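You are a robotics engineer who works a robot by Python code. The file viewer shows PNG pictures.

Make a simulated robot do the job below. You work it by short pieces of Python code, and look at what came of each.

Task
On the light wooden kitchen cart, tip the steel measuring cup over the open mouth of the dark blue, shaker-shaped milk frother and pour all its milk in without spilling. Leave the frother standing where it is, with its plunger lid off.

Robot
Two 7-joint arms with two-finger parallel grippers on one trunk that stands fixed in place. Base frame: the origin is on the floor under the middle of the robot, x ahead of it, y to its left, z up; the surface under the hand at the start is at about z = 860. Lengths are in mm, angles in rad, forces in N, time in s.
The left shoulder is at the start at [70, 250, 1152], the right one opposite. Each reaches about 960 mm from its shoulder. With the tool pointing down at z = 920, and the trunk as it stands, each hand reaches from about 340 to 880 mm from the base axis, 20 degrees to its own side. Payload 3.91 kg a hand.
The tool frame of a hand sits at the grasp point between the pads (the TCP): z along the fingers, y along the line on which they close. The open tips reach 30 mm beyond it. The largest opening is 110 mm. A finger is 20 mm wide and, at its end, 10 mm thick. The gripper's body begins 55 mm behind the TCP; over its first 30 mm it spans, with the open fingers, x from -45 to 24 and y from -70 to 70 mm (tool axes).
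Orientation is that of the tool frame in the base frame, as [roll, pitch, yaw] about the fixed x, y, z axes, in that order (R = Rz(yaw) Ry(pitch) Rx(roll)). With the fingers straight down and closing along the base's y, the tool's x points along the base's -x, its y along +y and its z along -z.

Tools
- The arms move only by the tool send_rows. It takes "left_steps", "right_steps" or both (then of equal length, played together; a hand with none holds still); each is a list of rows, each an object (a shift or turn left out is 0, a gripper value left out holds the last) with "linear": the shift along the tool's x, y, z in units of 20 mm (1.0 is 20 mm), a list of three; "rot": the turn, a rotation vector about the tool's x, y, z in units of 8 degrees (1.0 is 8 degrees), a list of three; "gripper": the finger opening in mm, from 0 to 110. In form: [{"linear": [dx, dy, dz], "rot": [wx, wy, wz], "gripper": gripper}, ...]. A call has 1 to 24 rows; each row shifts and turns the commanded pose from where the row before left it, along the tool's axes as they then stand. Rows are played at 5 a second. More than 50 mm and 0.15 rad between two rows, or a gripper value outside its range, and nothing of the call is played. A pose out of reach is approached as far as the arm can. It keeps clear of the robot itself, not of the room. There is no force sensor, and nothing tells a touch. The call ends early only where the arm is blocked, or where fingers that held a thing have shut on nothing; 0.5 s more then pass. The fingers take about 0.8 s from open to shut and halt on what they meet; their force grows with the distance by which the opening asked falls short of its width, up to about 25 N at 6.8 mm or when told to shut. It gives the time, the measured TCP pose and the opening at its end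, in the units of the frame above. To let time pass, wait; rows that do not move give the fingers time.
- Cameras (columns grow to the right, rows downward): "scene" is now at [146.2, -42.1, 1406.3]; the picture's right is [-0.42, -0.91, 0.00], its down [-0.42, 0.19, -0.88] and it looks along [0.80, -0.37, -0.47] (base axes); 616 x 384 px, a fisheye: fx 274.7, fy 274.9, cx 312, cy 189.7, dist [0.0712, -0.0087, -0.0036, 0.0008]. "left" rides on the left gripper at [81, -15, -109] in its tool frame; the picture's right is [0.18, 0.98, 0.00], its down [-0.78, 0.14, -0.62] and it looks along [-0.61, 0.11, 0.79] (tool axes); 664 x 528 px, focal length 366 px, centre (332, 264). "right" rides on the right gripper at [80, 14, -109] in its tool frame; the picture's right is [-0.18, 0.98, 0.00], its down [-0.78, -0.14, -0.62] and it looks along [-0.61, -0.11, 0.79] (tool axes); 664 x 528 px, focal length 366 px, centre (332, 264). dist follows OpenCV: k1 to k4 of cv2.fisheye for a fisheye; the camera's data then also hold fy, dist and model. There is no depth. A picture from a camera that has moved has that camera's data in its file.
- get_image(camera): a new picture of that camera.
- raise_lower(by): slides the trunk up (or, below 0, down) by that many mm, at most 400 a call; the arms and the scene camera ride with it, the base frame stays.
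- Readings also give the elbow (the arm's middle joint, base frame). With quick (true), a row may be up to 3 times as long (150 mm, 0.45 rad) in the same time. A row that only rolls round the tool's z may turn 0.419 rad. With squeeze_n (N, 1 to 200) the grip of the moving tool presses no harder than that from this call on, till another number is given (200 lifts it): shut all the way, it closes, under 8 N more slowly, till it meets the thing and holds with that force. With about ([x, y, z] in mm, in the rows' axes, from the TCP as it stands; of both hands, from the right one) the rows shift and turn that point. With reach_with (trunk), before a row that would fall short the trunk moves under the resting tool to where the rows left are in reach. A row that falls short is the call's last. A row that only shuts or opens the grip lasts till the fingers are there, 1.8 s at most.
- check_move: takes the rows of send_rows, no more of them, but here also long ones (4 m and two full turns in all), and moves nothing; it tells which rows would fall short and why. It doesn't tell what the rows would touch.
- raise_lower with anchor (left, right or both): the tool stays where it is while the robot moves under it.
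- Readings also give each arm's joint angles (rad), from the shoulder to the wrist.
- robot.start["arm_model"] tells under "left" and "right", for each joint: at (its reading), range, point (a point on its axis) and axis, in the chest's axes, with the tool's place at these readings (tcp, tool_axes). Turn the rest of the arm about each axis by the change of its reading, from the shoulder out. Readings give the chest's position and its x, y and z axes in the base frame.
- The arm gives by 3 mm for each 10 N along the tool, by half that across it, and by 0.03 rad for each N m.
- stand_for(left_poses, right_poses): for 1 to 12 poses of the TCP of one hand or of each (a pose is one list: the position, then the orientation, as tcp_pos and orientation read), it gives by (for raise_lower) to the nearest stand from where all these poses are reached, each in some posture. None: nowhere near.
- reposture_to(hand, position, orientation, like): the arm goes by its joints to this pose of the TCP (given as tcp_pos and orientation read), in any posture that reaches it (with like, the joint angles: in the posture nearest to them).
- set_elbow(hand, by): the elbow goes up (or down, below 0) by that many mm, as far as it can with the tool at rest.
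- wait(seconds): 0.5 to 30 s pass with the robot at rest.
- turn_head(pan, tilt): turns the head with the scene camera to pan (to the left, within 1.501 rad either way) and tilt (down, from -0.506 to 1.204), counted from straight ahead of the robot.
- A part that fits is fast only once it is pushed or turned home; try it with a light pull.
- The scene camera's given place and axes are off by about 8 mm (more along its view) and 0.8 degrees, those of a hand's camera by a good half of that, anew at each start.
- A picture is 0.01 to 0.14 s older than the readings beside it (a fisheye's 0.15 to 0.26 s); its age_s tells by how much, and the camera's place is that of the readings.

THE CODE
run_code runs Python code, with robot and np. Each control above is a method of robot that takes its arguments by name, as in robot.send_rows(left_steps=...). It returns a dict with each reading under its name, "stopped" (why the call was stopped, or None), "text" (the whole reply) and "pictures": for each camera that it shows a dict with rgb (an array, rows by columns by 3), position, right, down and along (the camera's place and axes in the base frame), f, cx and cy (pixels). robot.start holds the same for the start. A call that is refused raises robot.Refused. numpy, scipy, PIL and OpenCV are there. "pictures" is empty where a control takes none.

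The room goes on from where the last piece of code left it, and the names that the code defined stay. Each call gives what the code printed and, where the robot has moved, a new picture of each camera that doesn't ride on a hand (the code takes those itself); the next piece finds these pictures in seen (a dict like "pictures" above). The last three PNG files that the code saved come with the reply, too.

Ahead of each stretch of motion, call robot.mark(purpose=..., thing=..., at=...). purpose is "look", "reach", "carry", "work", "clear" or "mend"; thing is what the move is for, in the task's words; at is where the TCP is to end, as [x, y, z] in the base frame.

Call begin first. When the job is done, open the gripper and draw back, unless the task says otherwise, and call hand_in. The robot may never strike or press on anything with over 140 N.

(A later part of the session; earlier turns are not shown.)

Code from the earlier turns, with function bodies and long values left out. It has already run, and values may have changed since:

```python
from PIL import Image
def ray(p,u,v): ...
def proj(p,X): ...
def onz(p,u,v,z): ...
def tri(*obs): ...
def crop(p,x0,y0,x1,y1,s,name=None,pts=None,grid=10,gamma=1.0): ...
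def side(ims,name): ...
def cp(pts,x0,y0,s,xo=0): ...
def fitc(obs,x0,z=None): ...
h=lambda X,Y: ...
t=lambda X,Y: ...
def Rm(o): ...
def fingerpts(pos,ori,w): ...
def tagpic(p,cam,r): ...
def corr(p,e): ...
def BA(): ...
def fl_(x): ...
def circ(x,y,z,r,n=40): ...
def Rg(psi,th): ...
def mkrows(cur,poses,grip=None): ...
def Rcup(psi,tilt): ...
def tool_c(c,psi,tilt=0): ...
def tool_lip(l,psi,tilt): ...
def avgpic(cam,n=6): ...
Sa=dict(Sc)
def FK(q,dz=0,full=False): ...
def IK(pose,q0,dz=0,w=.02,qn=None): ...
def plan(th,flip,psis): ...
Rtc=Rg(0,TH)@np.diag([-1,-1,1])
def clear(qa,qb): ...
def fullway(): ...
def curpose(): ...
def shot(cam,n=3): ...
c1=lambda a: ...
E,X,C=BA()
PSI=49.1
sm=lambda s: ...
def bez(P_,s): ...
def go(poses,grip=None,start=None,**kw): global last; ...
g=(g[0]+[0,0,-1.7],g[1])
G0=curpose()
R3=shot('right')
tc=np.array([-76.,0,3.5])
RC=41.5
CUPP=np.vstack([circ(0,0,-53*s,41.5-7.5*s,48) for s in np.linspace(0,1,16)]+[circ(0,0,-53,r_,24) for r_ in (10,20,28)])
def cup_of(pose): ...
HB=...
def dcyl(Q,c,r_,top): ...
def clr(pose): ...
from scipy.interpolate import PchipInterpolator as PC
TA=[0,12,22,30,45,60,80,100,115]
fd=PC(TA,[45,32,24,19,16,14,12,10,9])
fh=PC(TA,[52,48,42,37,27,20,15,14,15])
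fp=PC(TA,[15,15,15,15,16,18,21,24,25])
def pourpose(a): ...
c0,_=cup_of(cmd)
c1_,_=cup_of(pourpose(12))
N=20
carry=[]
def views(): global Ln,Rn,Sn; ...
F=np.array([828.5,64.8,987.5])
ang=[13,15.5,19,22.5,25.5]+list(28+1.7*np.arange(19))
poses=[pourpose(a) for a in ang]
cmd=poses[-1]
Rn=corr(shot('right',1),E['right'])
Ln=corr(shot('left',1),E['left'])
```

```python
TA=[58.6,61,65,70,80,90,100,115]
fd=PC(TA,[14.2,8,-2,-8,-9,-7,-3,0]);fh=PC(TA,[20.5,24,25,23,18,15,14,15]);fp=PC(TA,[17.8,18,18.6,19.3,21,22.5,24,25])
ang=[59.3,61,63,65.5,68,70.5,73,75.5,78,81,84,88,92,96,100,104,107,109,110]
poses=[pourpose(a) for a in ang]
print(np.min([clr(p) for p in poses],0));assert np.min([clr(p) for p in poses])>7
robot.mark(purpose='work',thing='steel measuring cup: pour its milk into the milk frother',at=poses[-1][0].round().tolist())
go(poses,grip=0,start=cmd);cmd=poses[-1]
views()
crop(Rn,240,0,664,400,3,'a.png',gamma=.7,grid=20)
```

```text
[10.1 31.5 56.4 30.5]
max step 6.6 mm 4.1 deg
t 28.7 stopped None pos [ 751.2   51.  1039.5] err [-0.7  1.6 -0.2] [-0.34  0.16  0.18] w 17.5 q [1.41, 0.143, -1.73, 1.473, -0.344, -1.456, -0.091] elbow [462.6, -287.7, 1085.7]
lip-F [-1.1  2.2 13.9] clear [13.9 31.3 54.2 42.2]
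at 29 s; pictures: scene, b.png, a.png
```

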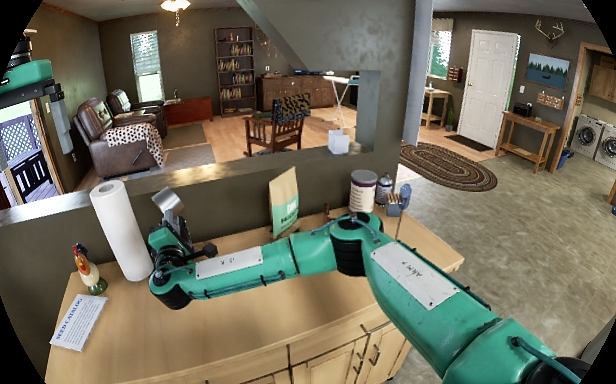

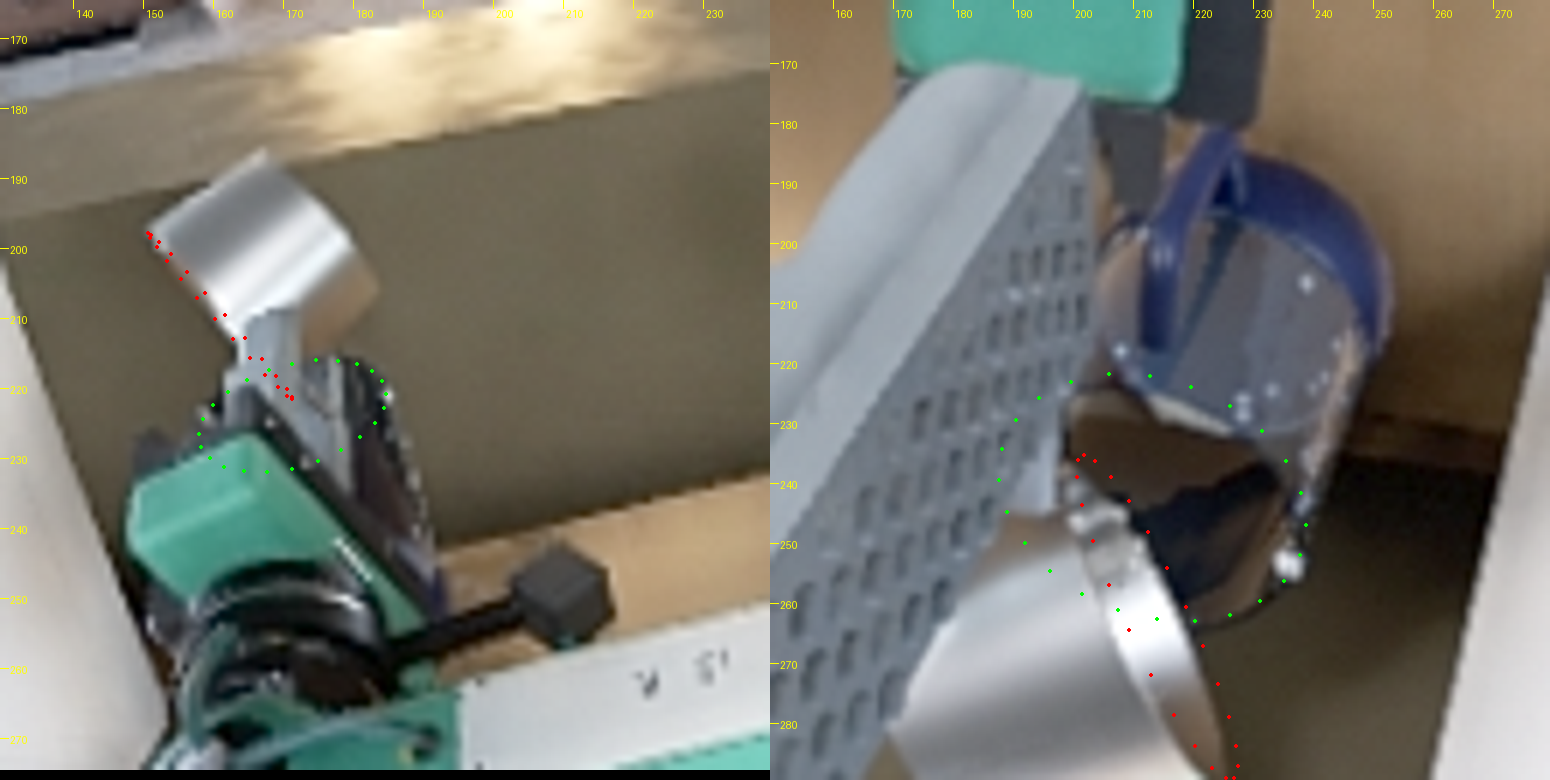

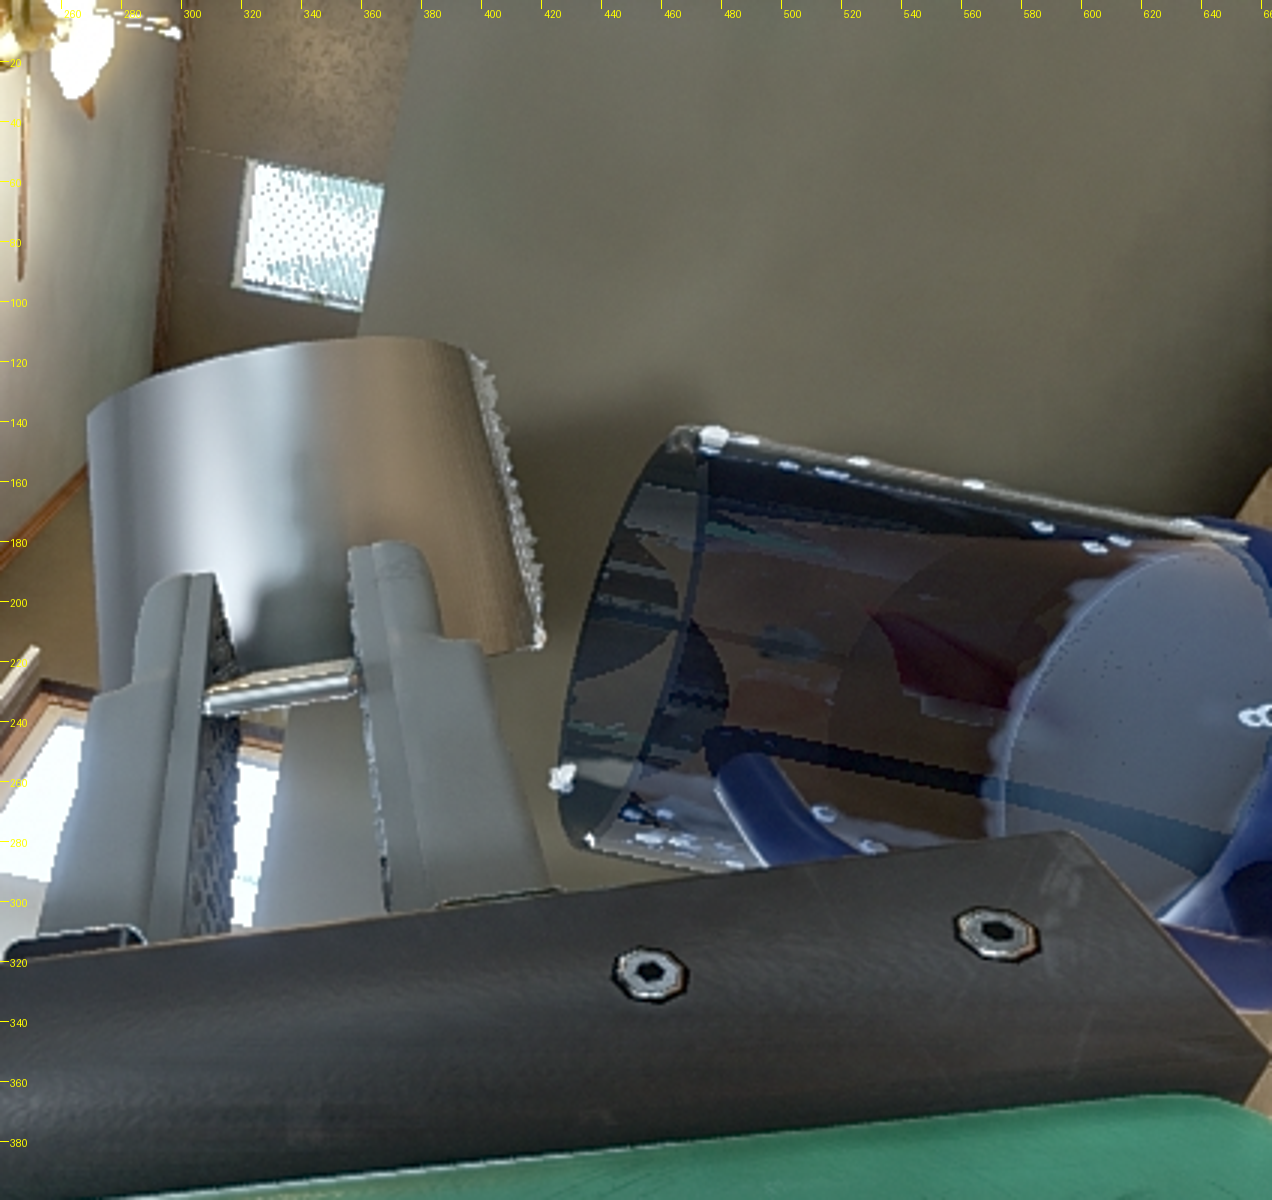

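```python
last=robot.wait(seconds=2.0)
Rn=corr(shot('right',1),E['right']);Ln=corr(shot('left',1),E['left'])
crop(Rn,340,80,664,340,4,'a.png',gamma=.7,grid=20)
crop(Ln,160,160,290,320,6,'b.png',gamma=.8,grid=20)
```

```text
at 31 s; pictures: scene, a.png, b.png
```

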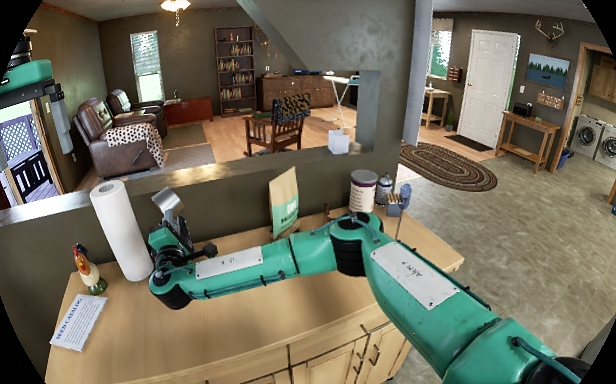

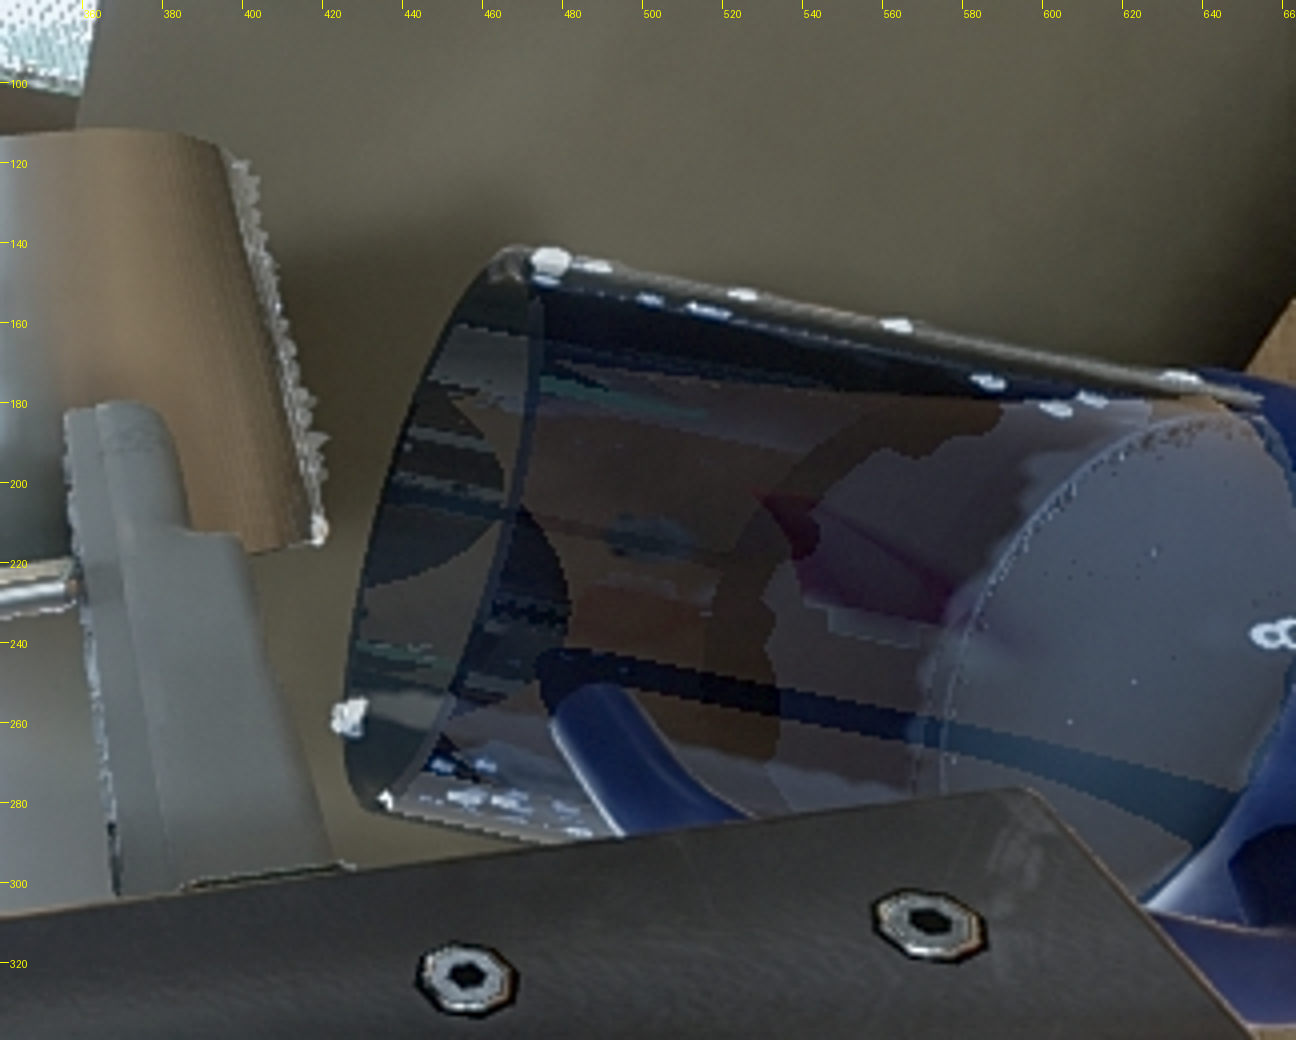

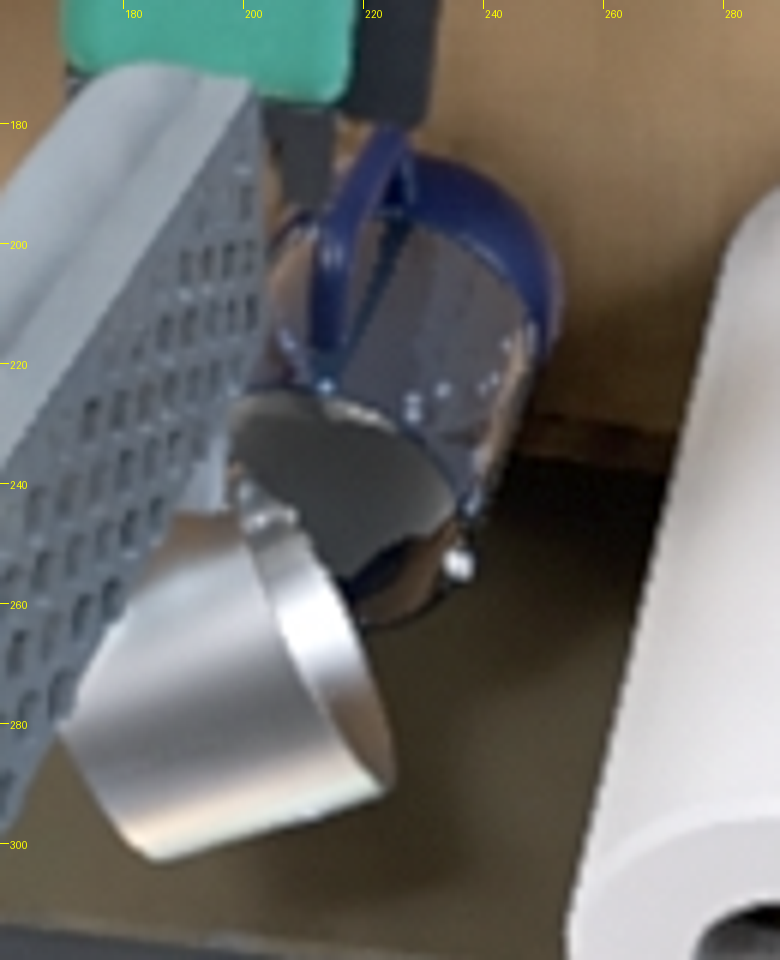

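```python
Rprev=Rn
d0,h0,p0_=float(fd(110)),float(fh(110)),float(fp(110))
fd=PC([110,132],[d0,5]);fh=PC([110,132],[h0,20]);fp=PC([110,132],[p0_,28])
ang=[112,116,121,126,130,132]+[132]*8
poses=[pourpose(a) for a in ang]
print(np.min([clr(p) for p in poses],0),'wrist',(poses[-1][0]+poses[-1][1]@[0,0,-190]).round());assert np.min([clr(p) for p in poses])>10
ck=robot.check_move(right_steps=mkrows(cmd,poses))['text'];print(ck);assert 'every row' in ck
robot.mark(purpose='work',thing='steel measuring cup: pour its milk into the milk frother',at=poses[-1][0].round().tolist())
go(poses,grip=0,start=cmd);cmd=poses[-1]
Rn=corr(shot('right',1),E['right']);Ln=corr(shot('left',1),E['left'])
side([crop(Rprev,360,90,520,310,4,gamma=.7,grid=20),crop(Rn,360,90,560,310,4,gamma=.7,grid=20)],'a.png')
crop(Ln,160,160,290,320,6,'b.png',gamma=.8,grid=20)
```

```text
[14.9 32.8 36.7 42.1] wrist [571.  37. 972.]
every row is in reach
max step 1.2 mm 5.1 deg
t 33.9 stopped None pos [ 749.    53.9 1035.3] err [-0.5  2.4 -0.7] [-0.15  0.08  0.17] w 17.5 q [1.471, 0.157, -1.908, 1.461, -0.506, -1.407, -0.211] elbow [464.8, -292.3, 1108.5]
at 34 s; pictures: scene, a.png, b.png
```

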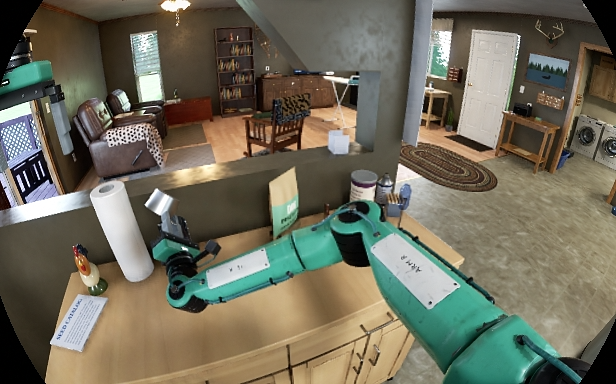

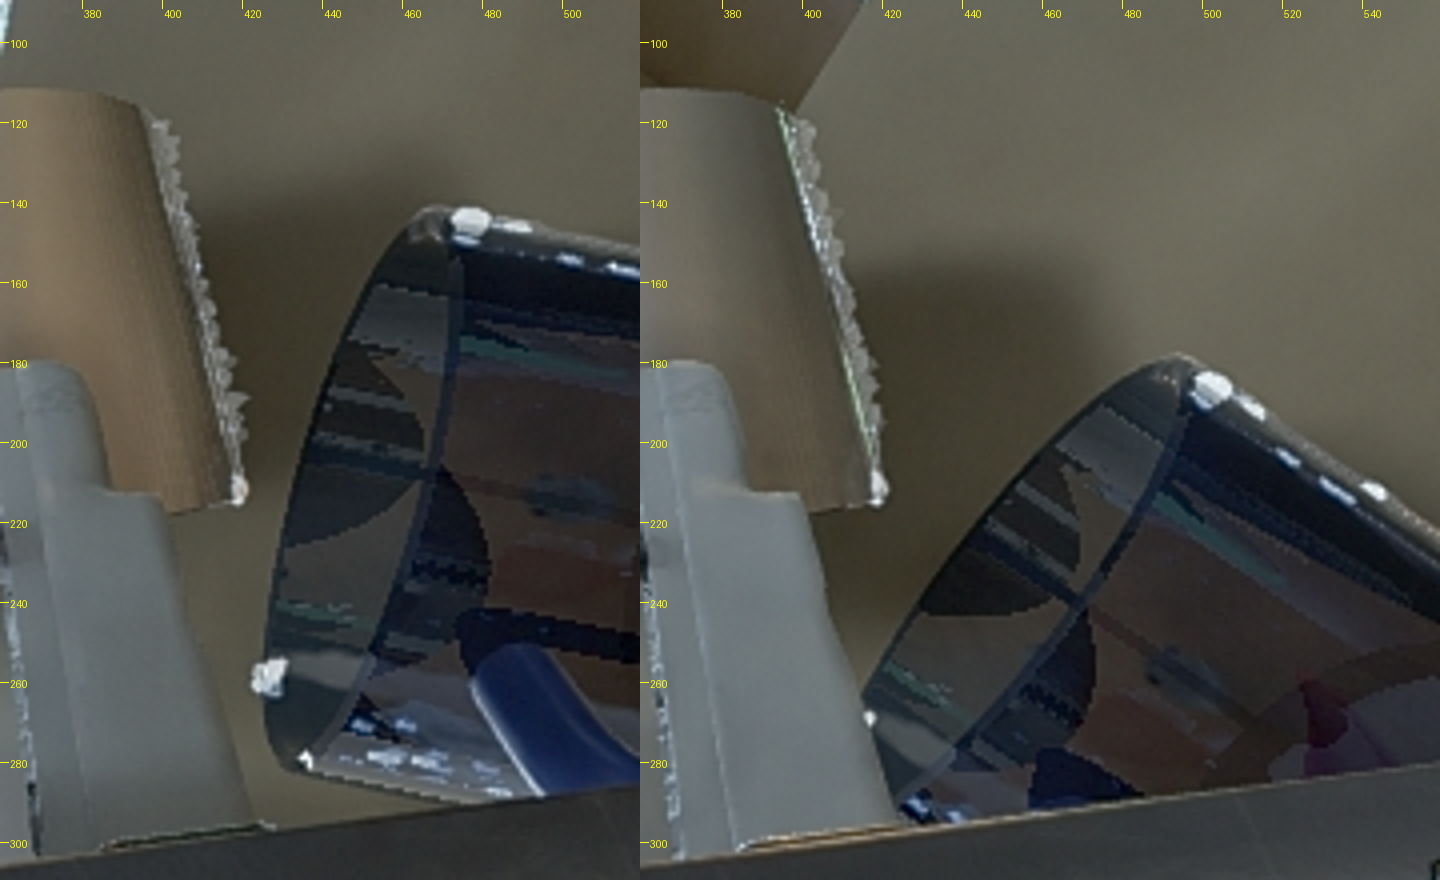

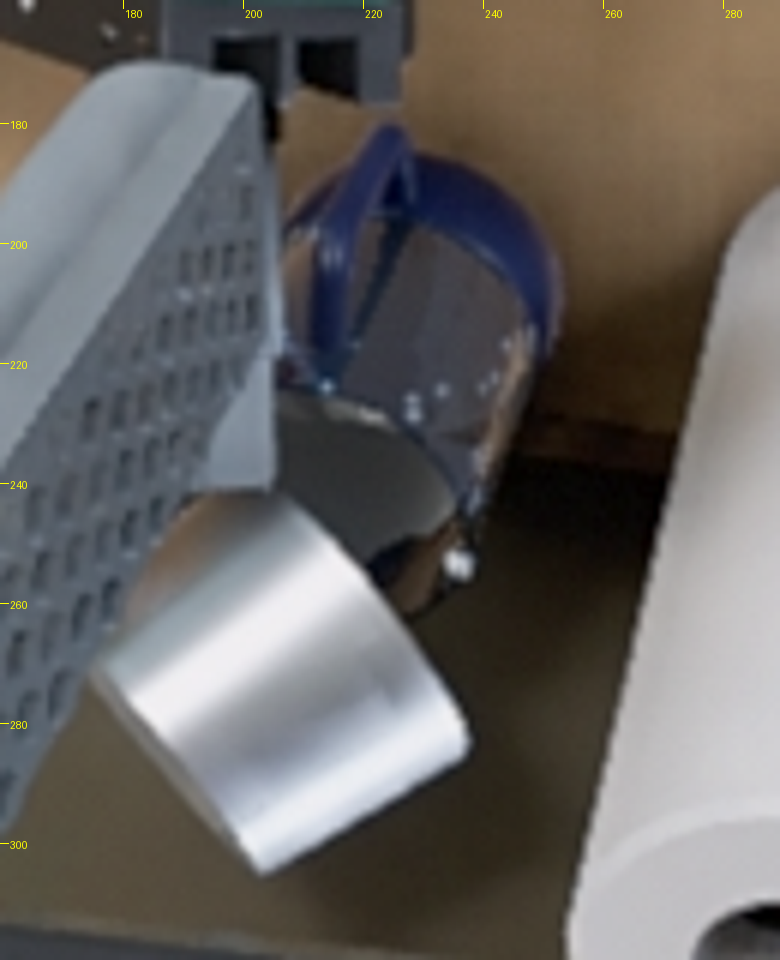

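```python
TA=[0,15,30,45,60,80,100,132]
fd=PC(TA,[45,28,15,8,3,0,1,5]);fh=PC(TA,[68,63,56,46,36,25,20,20]);fp=PC(TA,[20,18,17,17,18,21,24,28])
N=23
v=np.minimum(np.minimum(np.arange(1,N+1),np.arange(N,0,-1))/4.,1);ang=132*(1-np.cumsum(v)/v.sum());ang[-1]=0
poses=[]
for a in ang:
    p,R=pourpose(a);poses.append((p+np.array([-30,-8,0])*np.clip(1-a/45,0,1)**2,R))
print(np.min([clr(p) for p in poses],0));assert np.min([clr(p) for p in poses])>10
robot.mark(purpose='carry',thing='steel measuring cup',at=g[0].round().tolist())
go(poses,grip=0,start=cmd);cmd=poses[-1]
Rn=corr(shot('right',1),E['right']);Ln=corr(shot('left',1),E['left']);Sn=corr(shot('scene',1),E['scene'])
crop(Rn,200,0,664,340,3,'a.png',gamma=.7,grid=20)
side([crop(Sn,130,165,250,285,7,gamma=.8),crop(Ln,100,160,290,300,4,gamma=.8,grid=20)],'b.png')
```

```text
[16.7 35.6 38.1 32.3]
max step 10.6 mm 6.7 deg
t 39.1 stopped None pos [ 755.9  -48.7 1058.7] err [-0.8  1.8 -0.3] [-0.15  0.02  0.2 ] w 17.5 q [1.044, 0.323, -0.803, 1.669, 0.463, -1.237, 0.564] elbow [408.4, -362.0, 971.5]
at 39 s; pictures: scene, a.png, b.png
```

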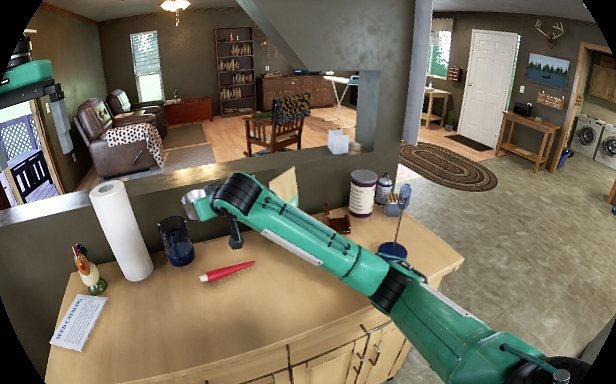

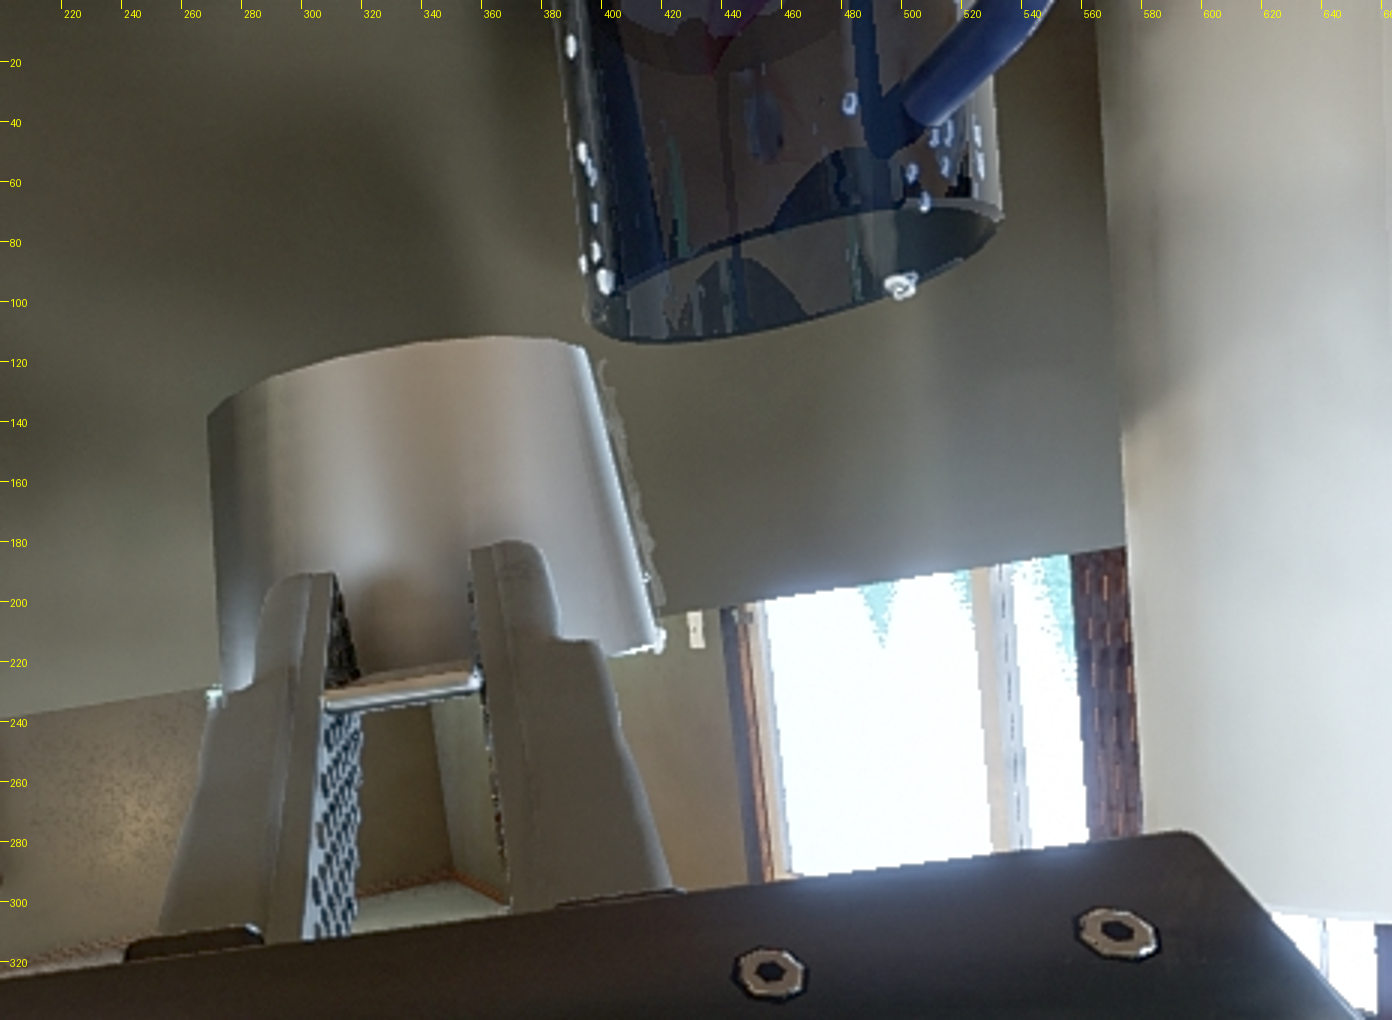

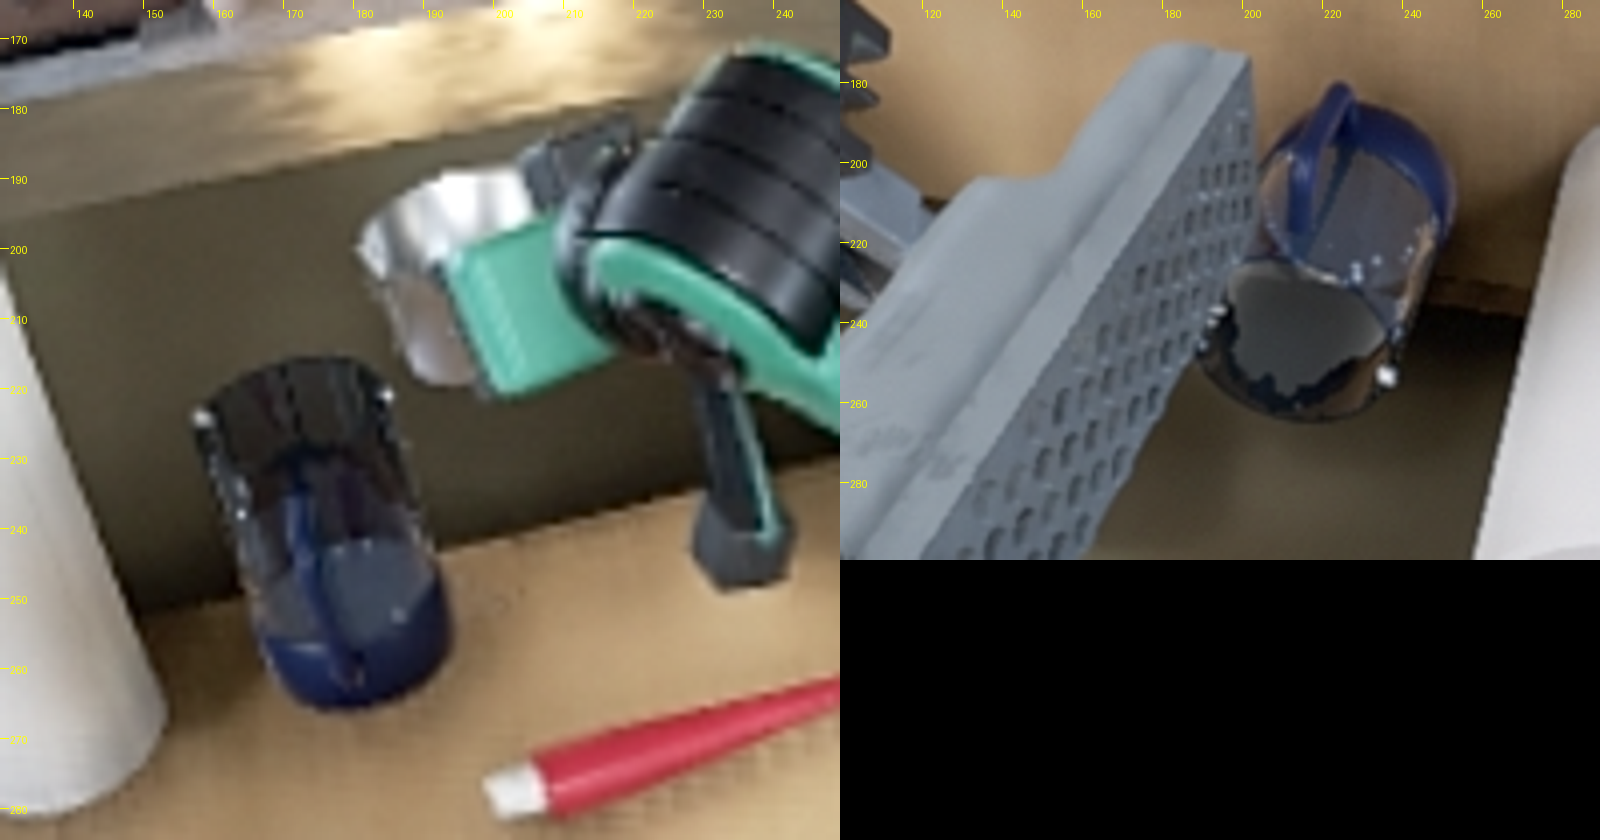

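```python
c0,_=cup_of(cmd);c1_,_=cup_of(g);N=17
poses=[]
for i in range(1,N+1):
    s_=sm(i/N)
    poses.append(tool_c(bez([c0,c0+[-70,-60,0],c1_+[0,0,90],c1_+[0,0,3]],s_),20+(PSI-20)*sm(s_*1.2),0))
poses+=[(g[0]+[0,0,1],g[1]),g]
print(np.min([clr(p) for p in poses],0))
ck=robot.check_move(right_steps=mkrows(cmd,poses))['text'];print(ck);assert 'every row' in ck
robot.mark(purpose='carry',thing='steel measuring cup',at=g[0].round().tolist())
go(poses,grip=0,start=cmd);cmd=poses[-1]
print(G0[0])
Rn=corr(shot('right',2),E['right']);Ln=corr(shot('left',2),E['left']);Sn=corr(shot('scene',4),E['scene'])
side([crop(R3,240,80,440,300,4,gamma=.7,grid=20),crop(Rn,240,80,440,300,4,gamma=.7,grid=20)],'a.png')
side([crop(Sn,145,205,320,325,6,gamma=.9),crop(Ln,10,0,130,80,5)],'b.png')
```

```text
[ 23.8  63.3 136.6  48.6]
every row is in reach
max step 31.8 mm 4.5 deg
t 42.9 stopped None pos [ 530.2 -186.2  916.8] err [0.5 0.2 1. ] [ 0.11 -0.03  0.23] w 17.5 q [0.429, 1.021, -0.654, 2.217, 1.033, -0.695, 0.051] elbow [175.4, -584.7, 957.4]
[ 528.6 -185.4  916.7]
at 43 s; pictures: scene, a.png, b.png
```

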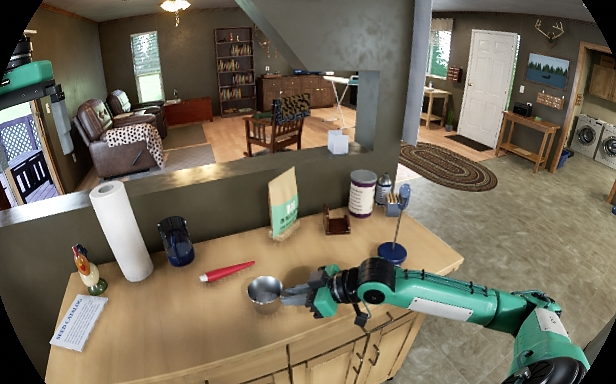

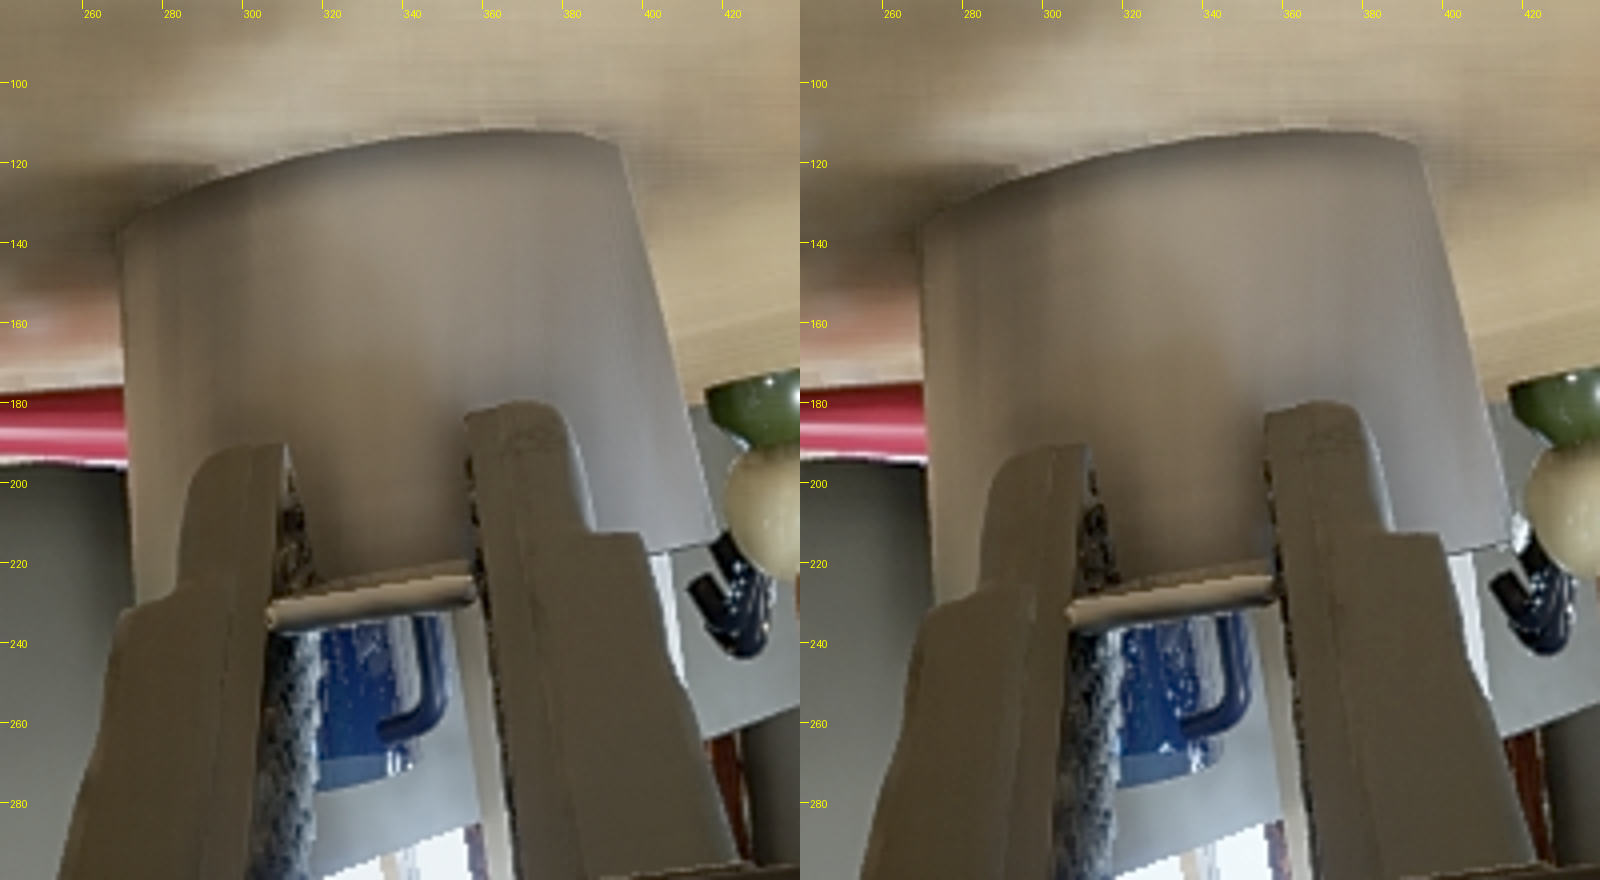

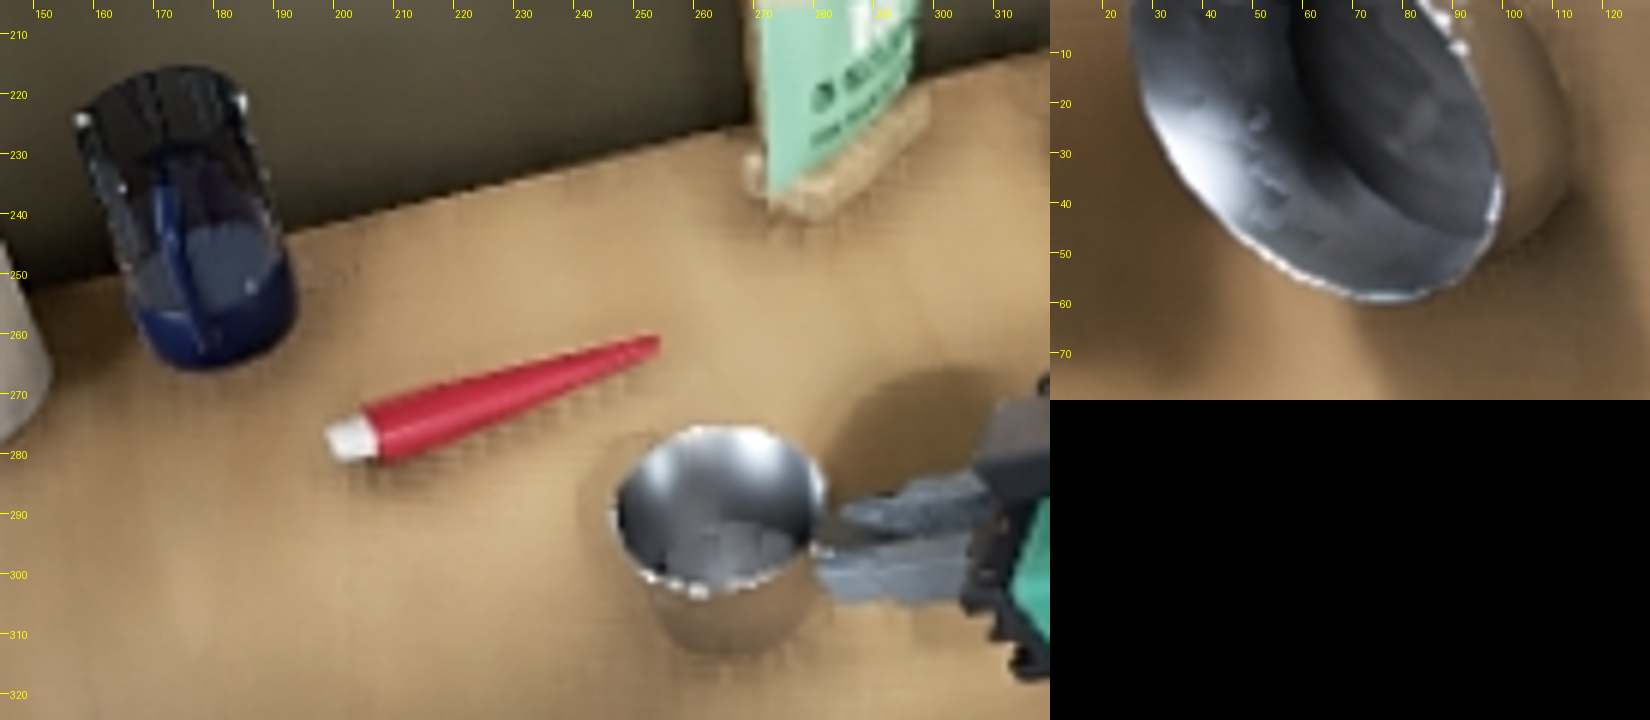

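```python
end=np.array([475.,-255,1030]);N=8
poses=[g,g]+[(bez([g[0],g[0]-g[1][:,2]*50+[0,0,10],end],sm(i/N)),g[1]) for i in range(1,N+1)]
ck=robot.check_move(right_steps=mkrows(cmd,poses))['text'];print(ck);assert 'every row' in ck
robot.mark(purpose='clear',thing='steel measuring cup',at=end.tolist())
go(poses,grip=[32,48]+[min(110,48+12*i) for i in range(1,N+1)],start=cmd);cmd=poses[-1]
Rn=corr(shot('right',4),E['right']);Ln=corr(shot('left',2),E['left']);Sn=corr(shot('scene',4),E['scene'])
crop(Rn,220,40,480,260,5,'a.png',gamma=.8,grid=20)
ia=crop(Sa,40,160,470,360,3,grid=0);ib=crop(Sn,40,160,470,360,3,grid=0)
o=Image.new('RGB',(ia.width,ia.height*2));o.paste(ia,(0,0));o.paste(ib,(0,ia.height));o.save('b.png')
```

```text
every row is in reach
max step 27.7 mm 0.0 deg
t 45.9 stopped None pos [ 474.9 -254.5 1031. ] err [-0.1  0.5  1. ] [-0.3  -0.07 -0.1 ] w 108.7 q [0.426, 1.45, -0.456, 2.391, 1.45, -0.588, 0.023] elbow [111.2, -644.8, 1109.1]
at 46 s; pictures: scene, a.png, b.png
```

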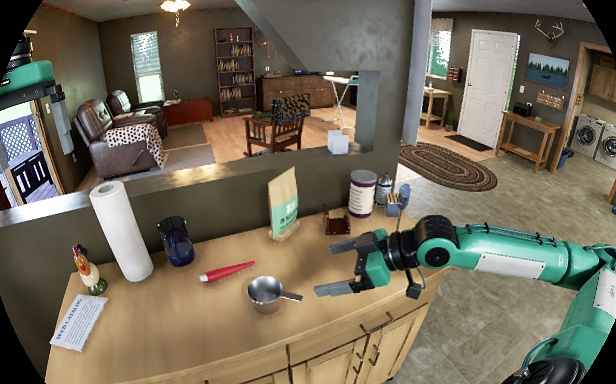

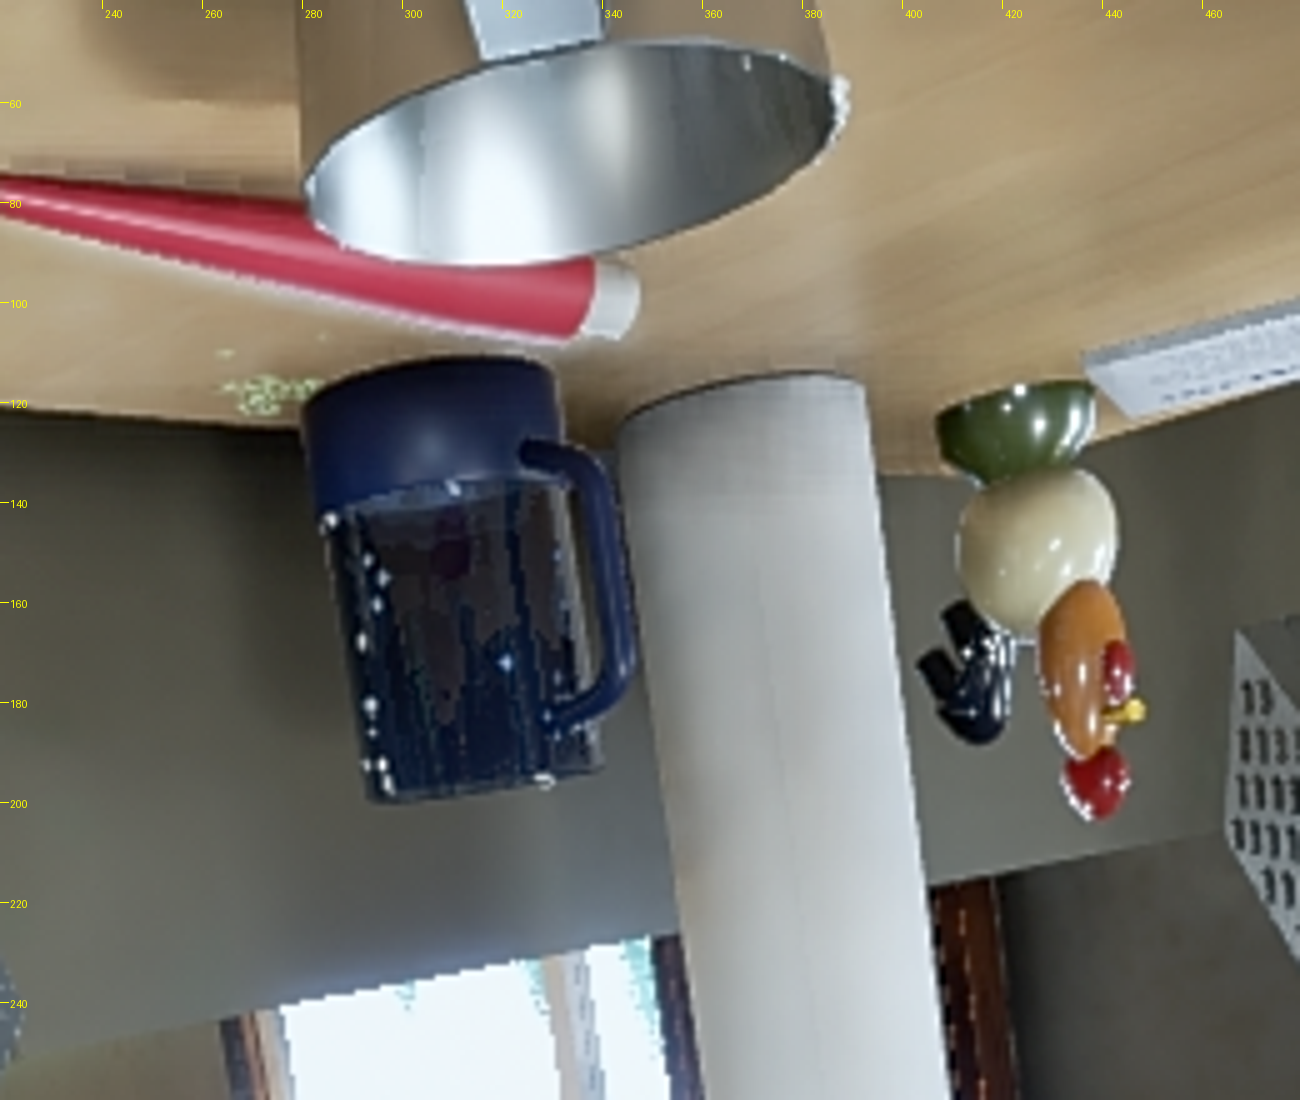

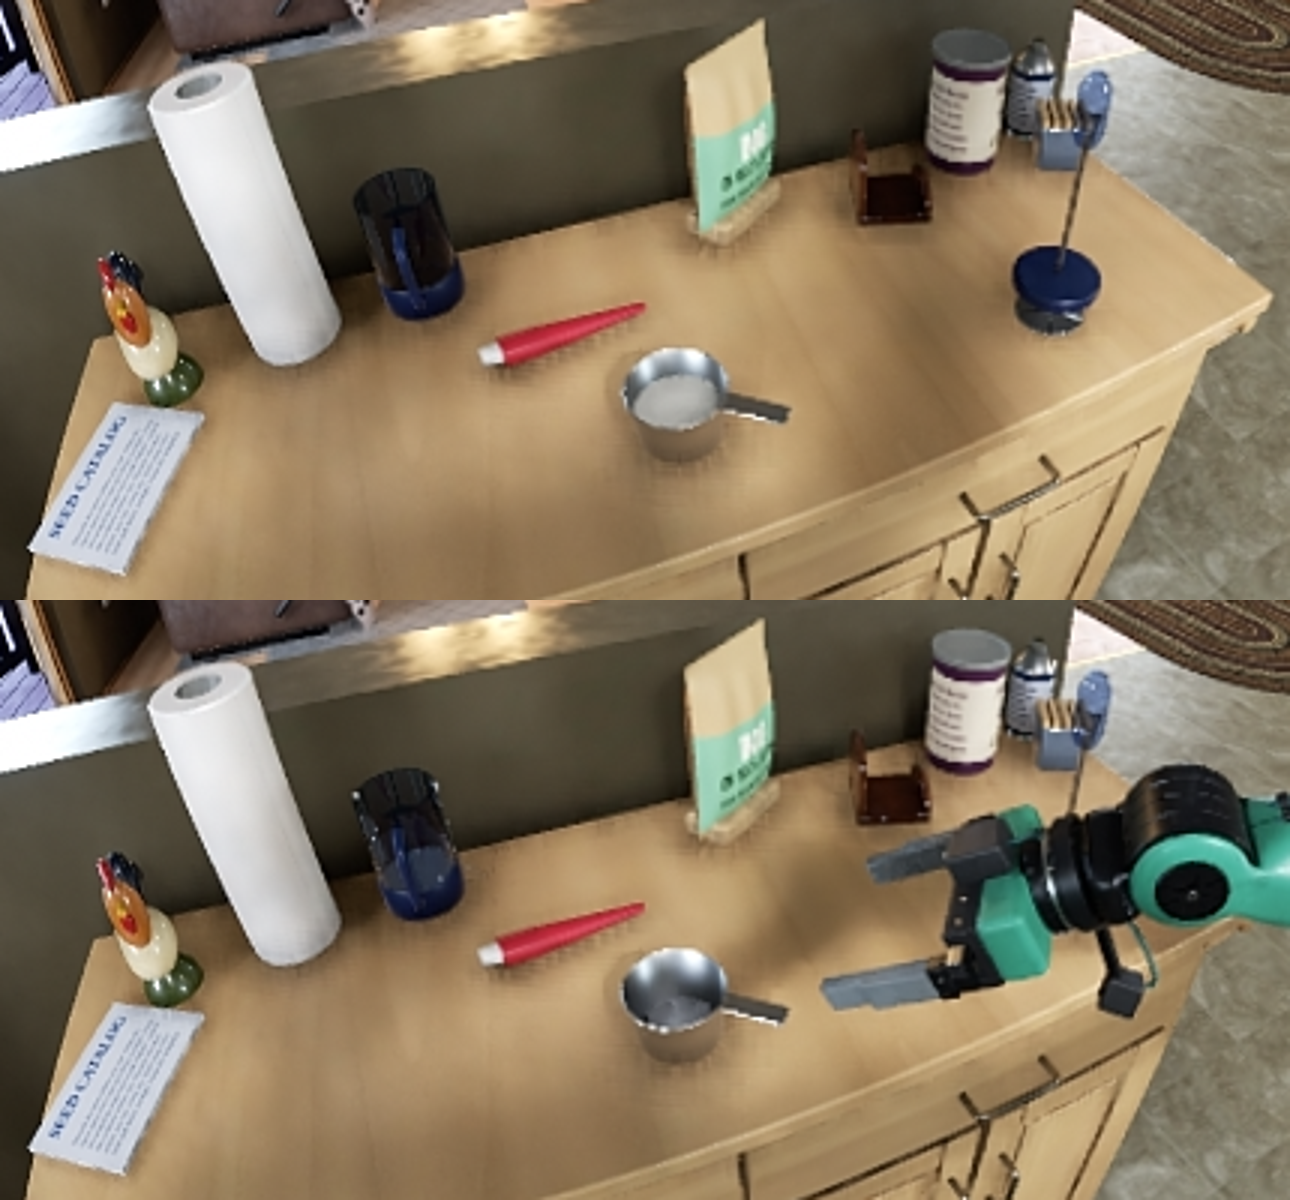

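Request:
hand_in()

```text
Handed in.
```

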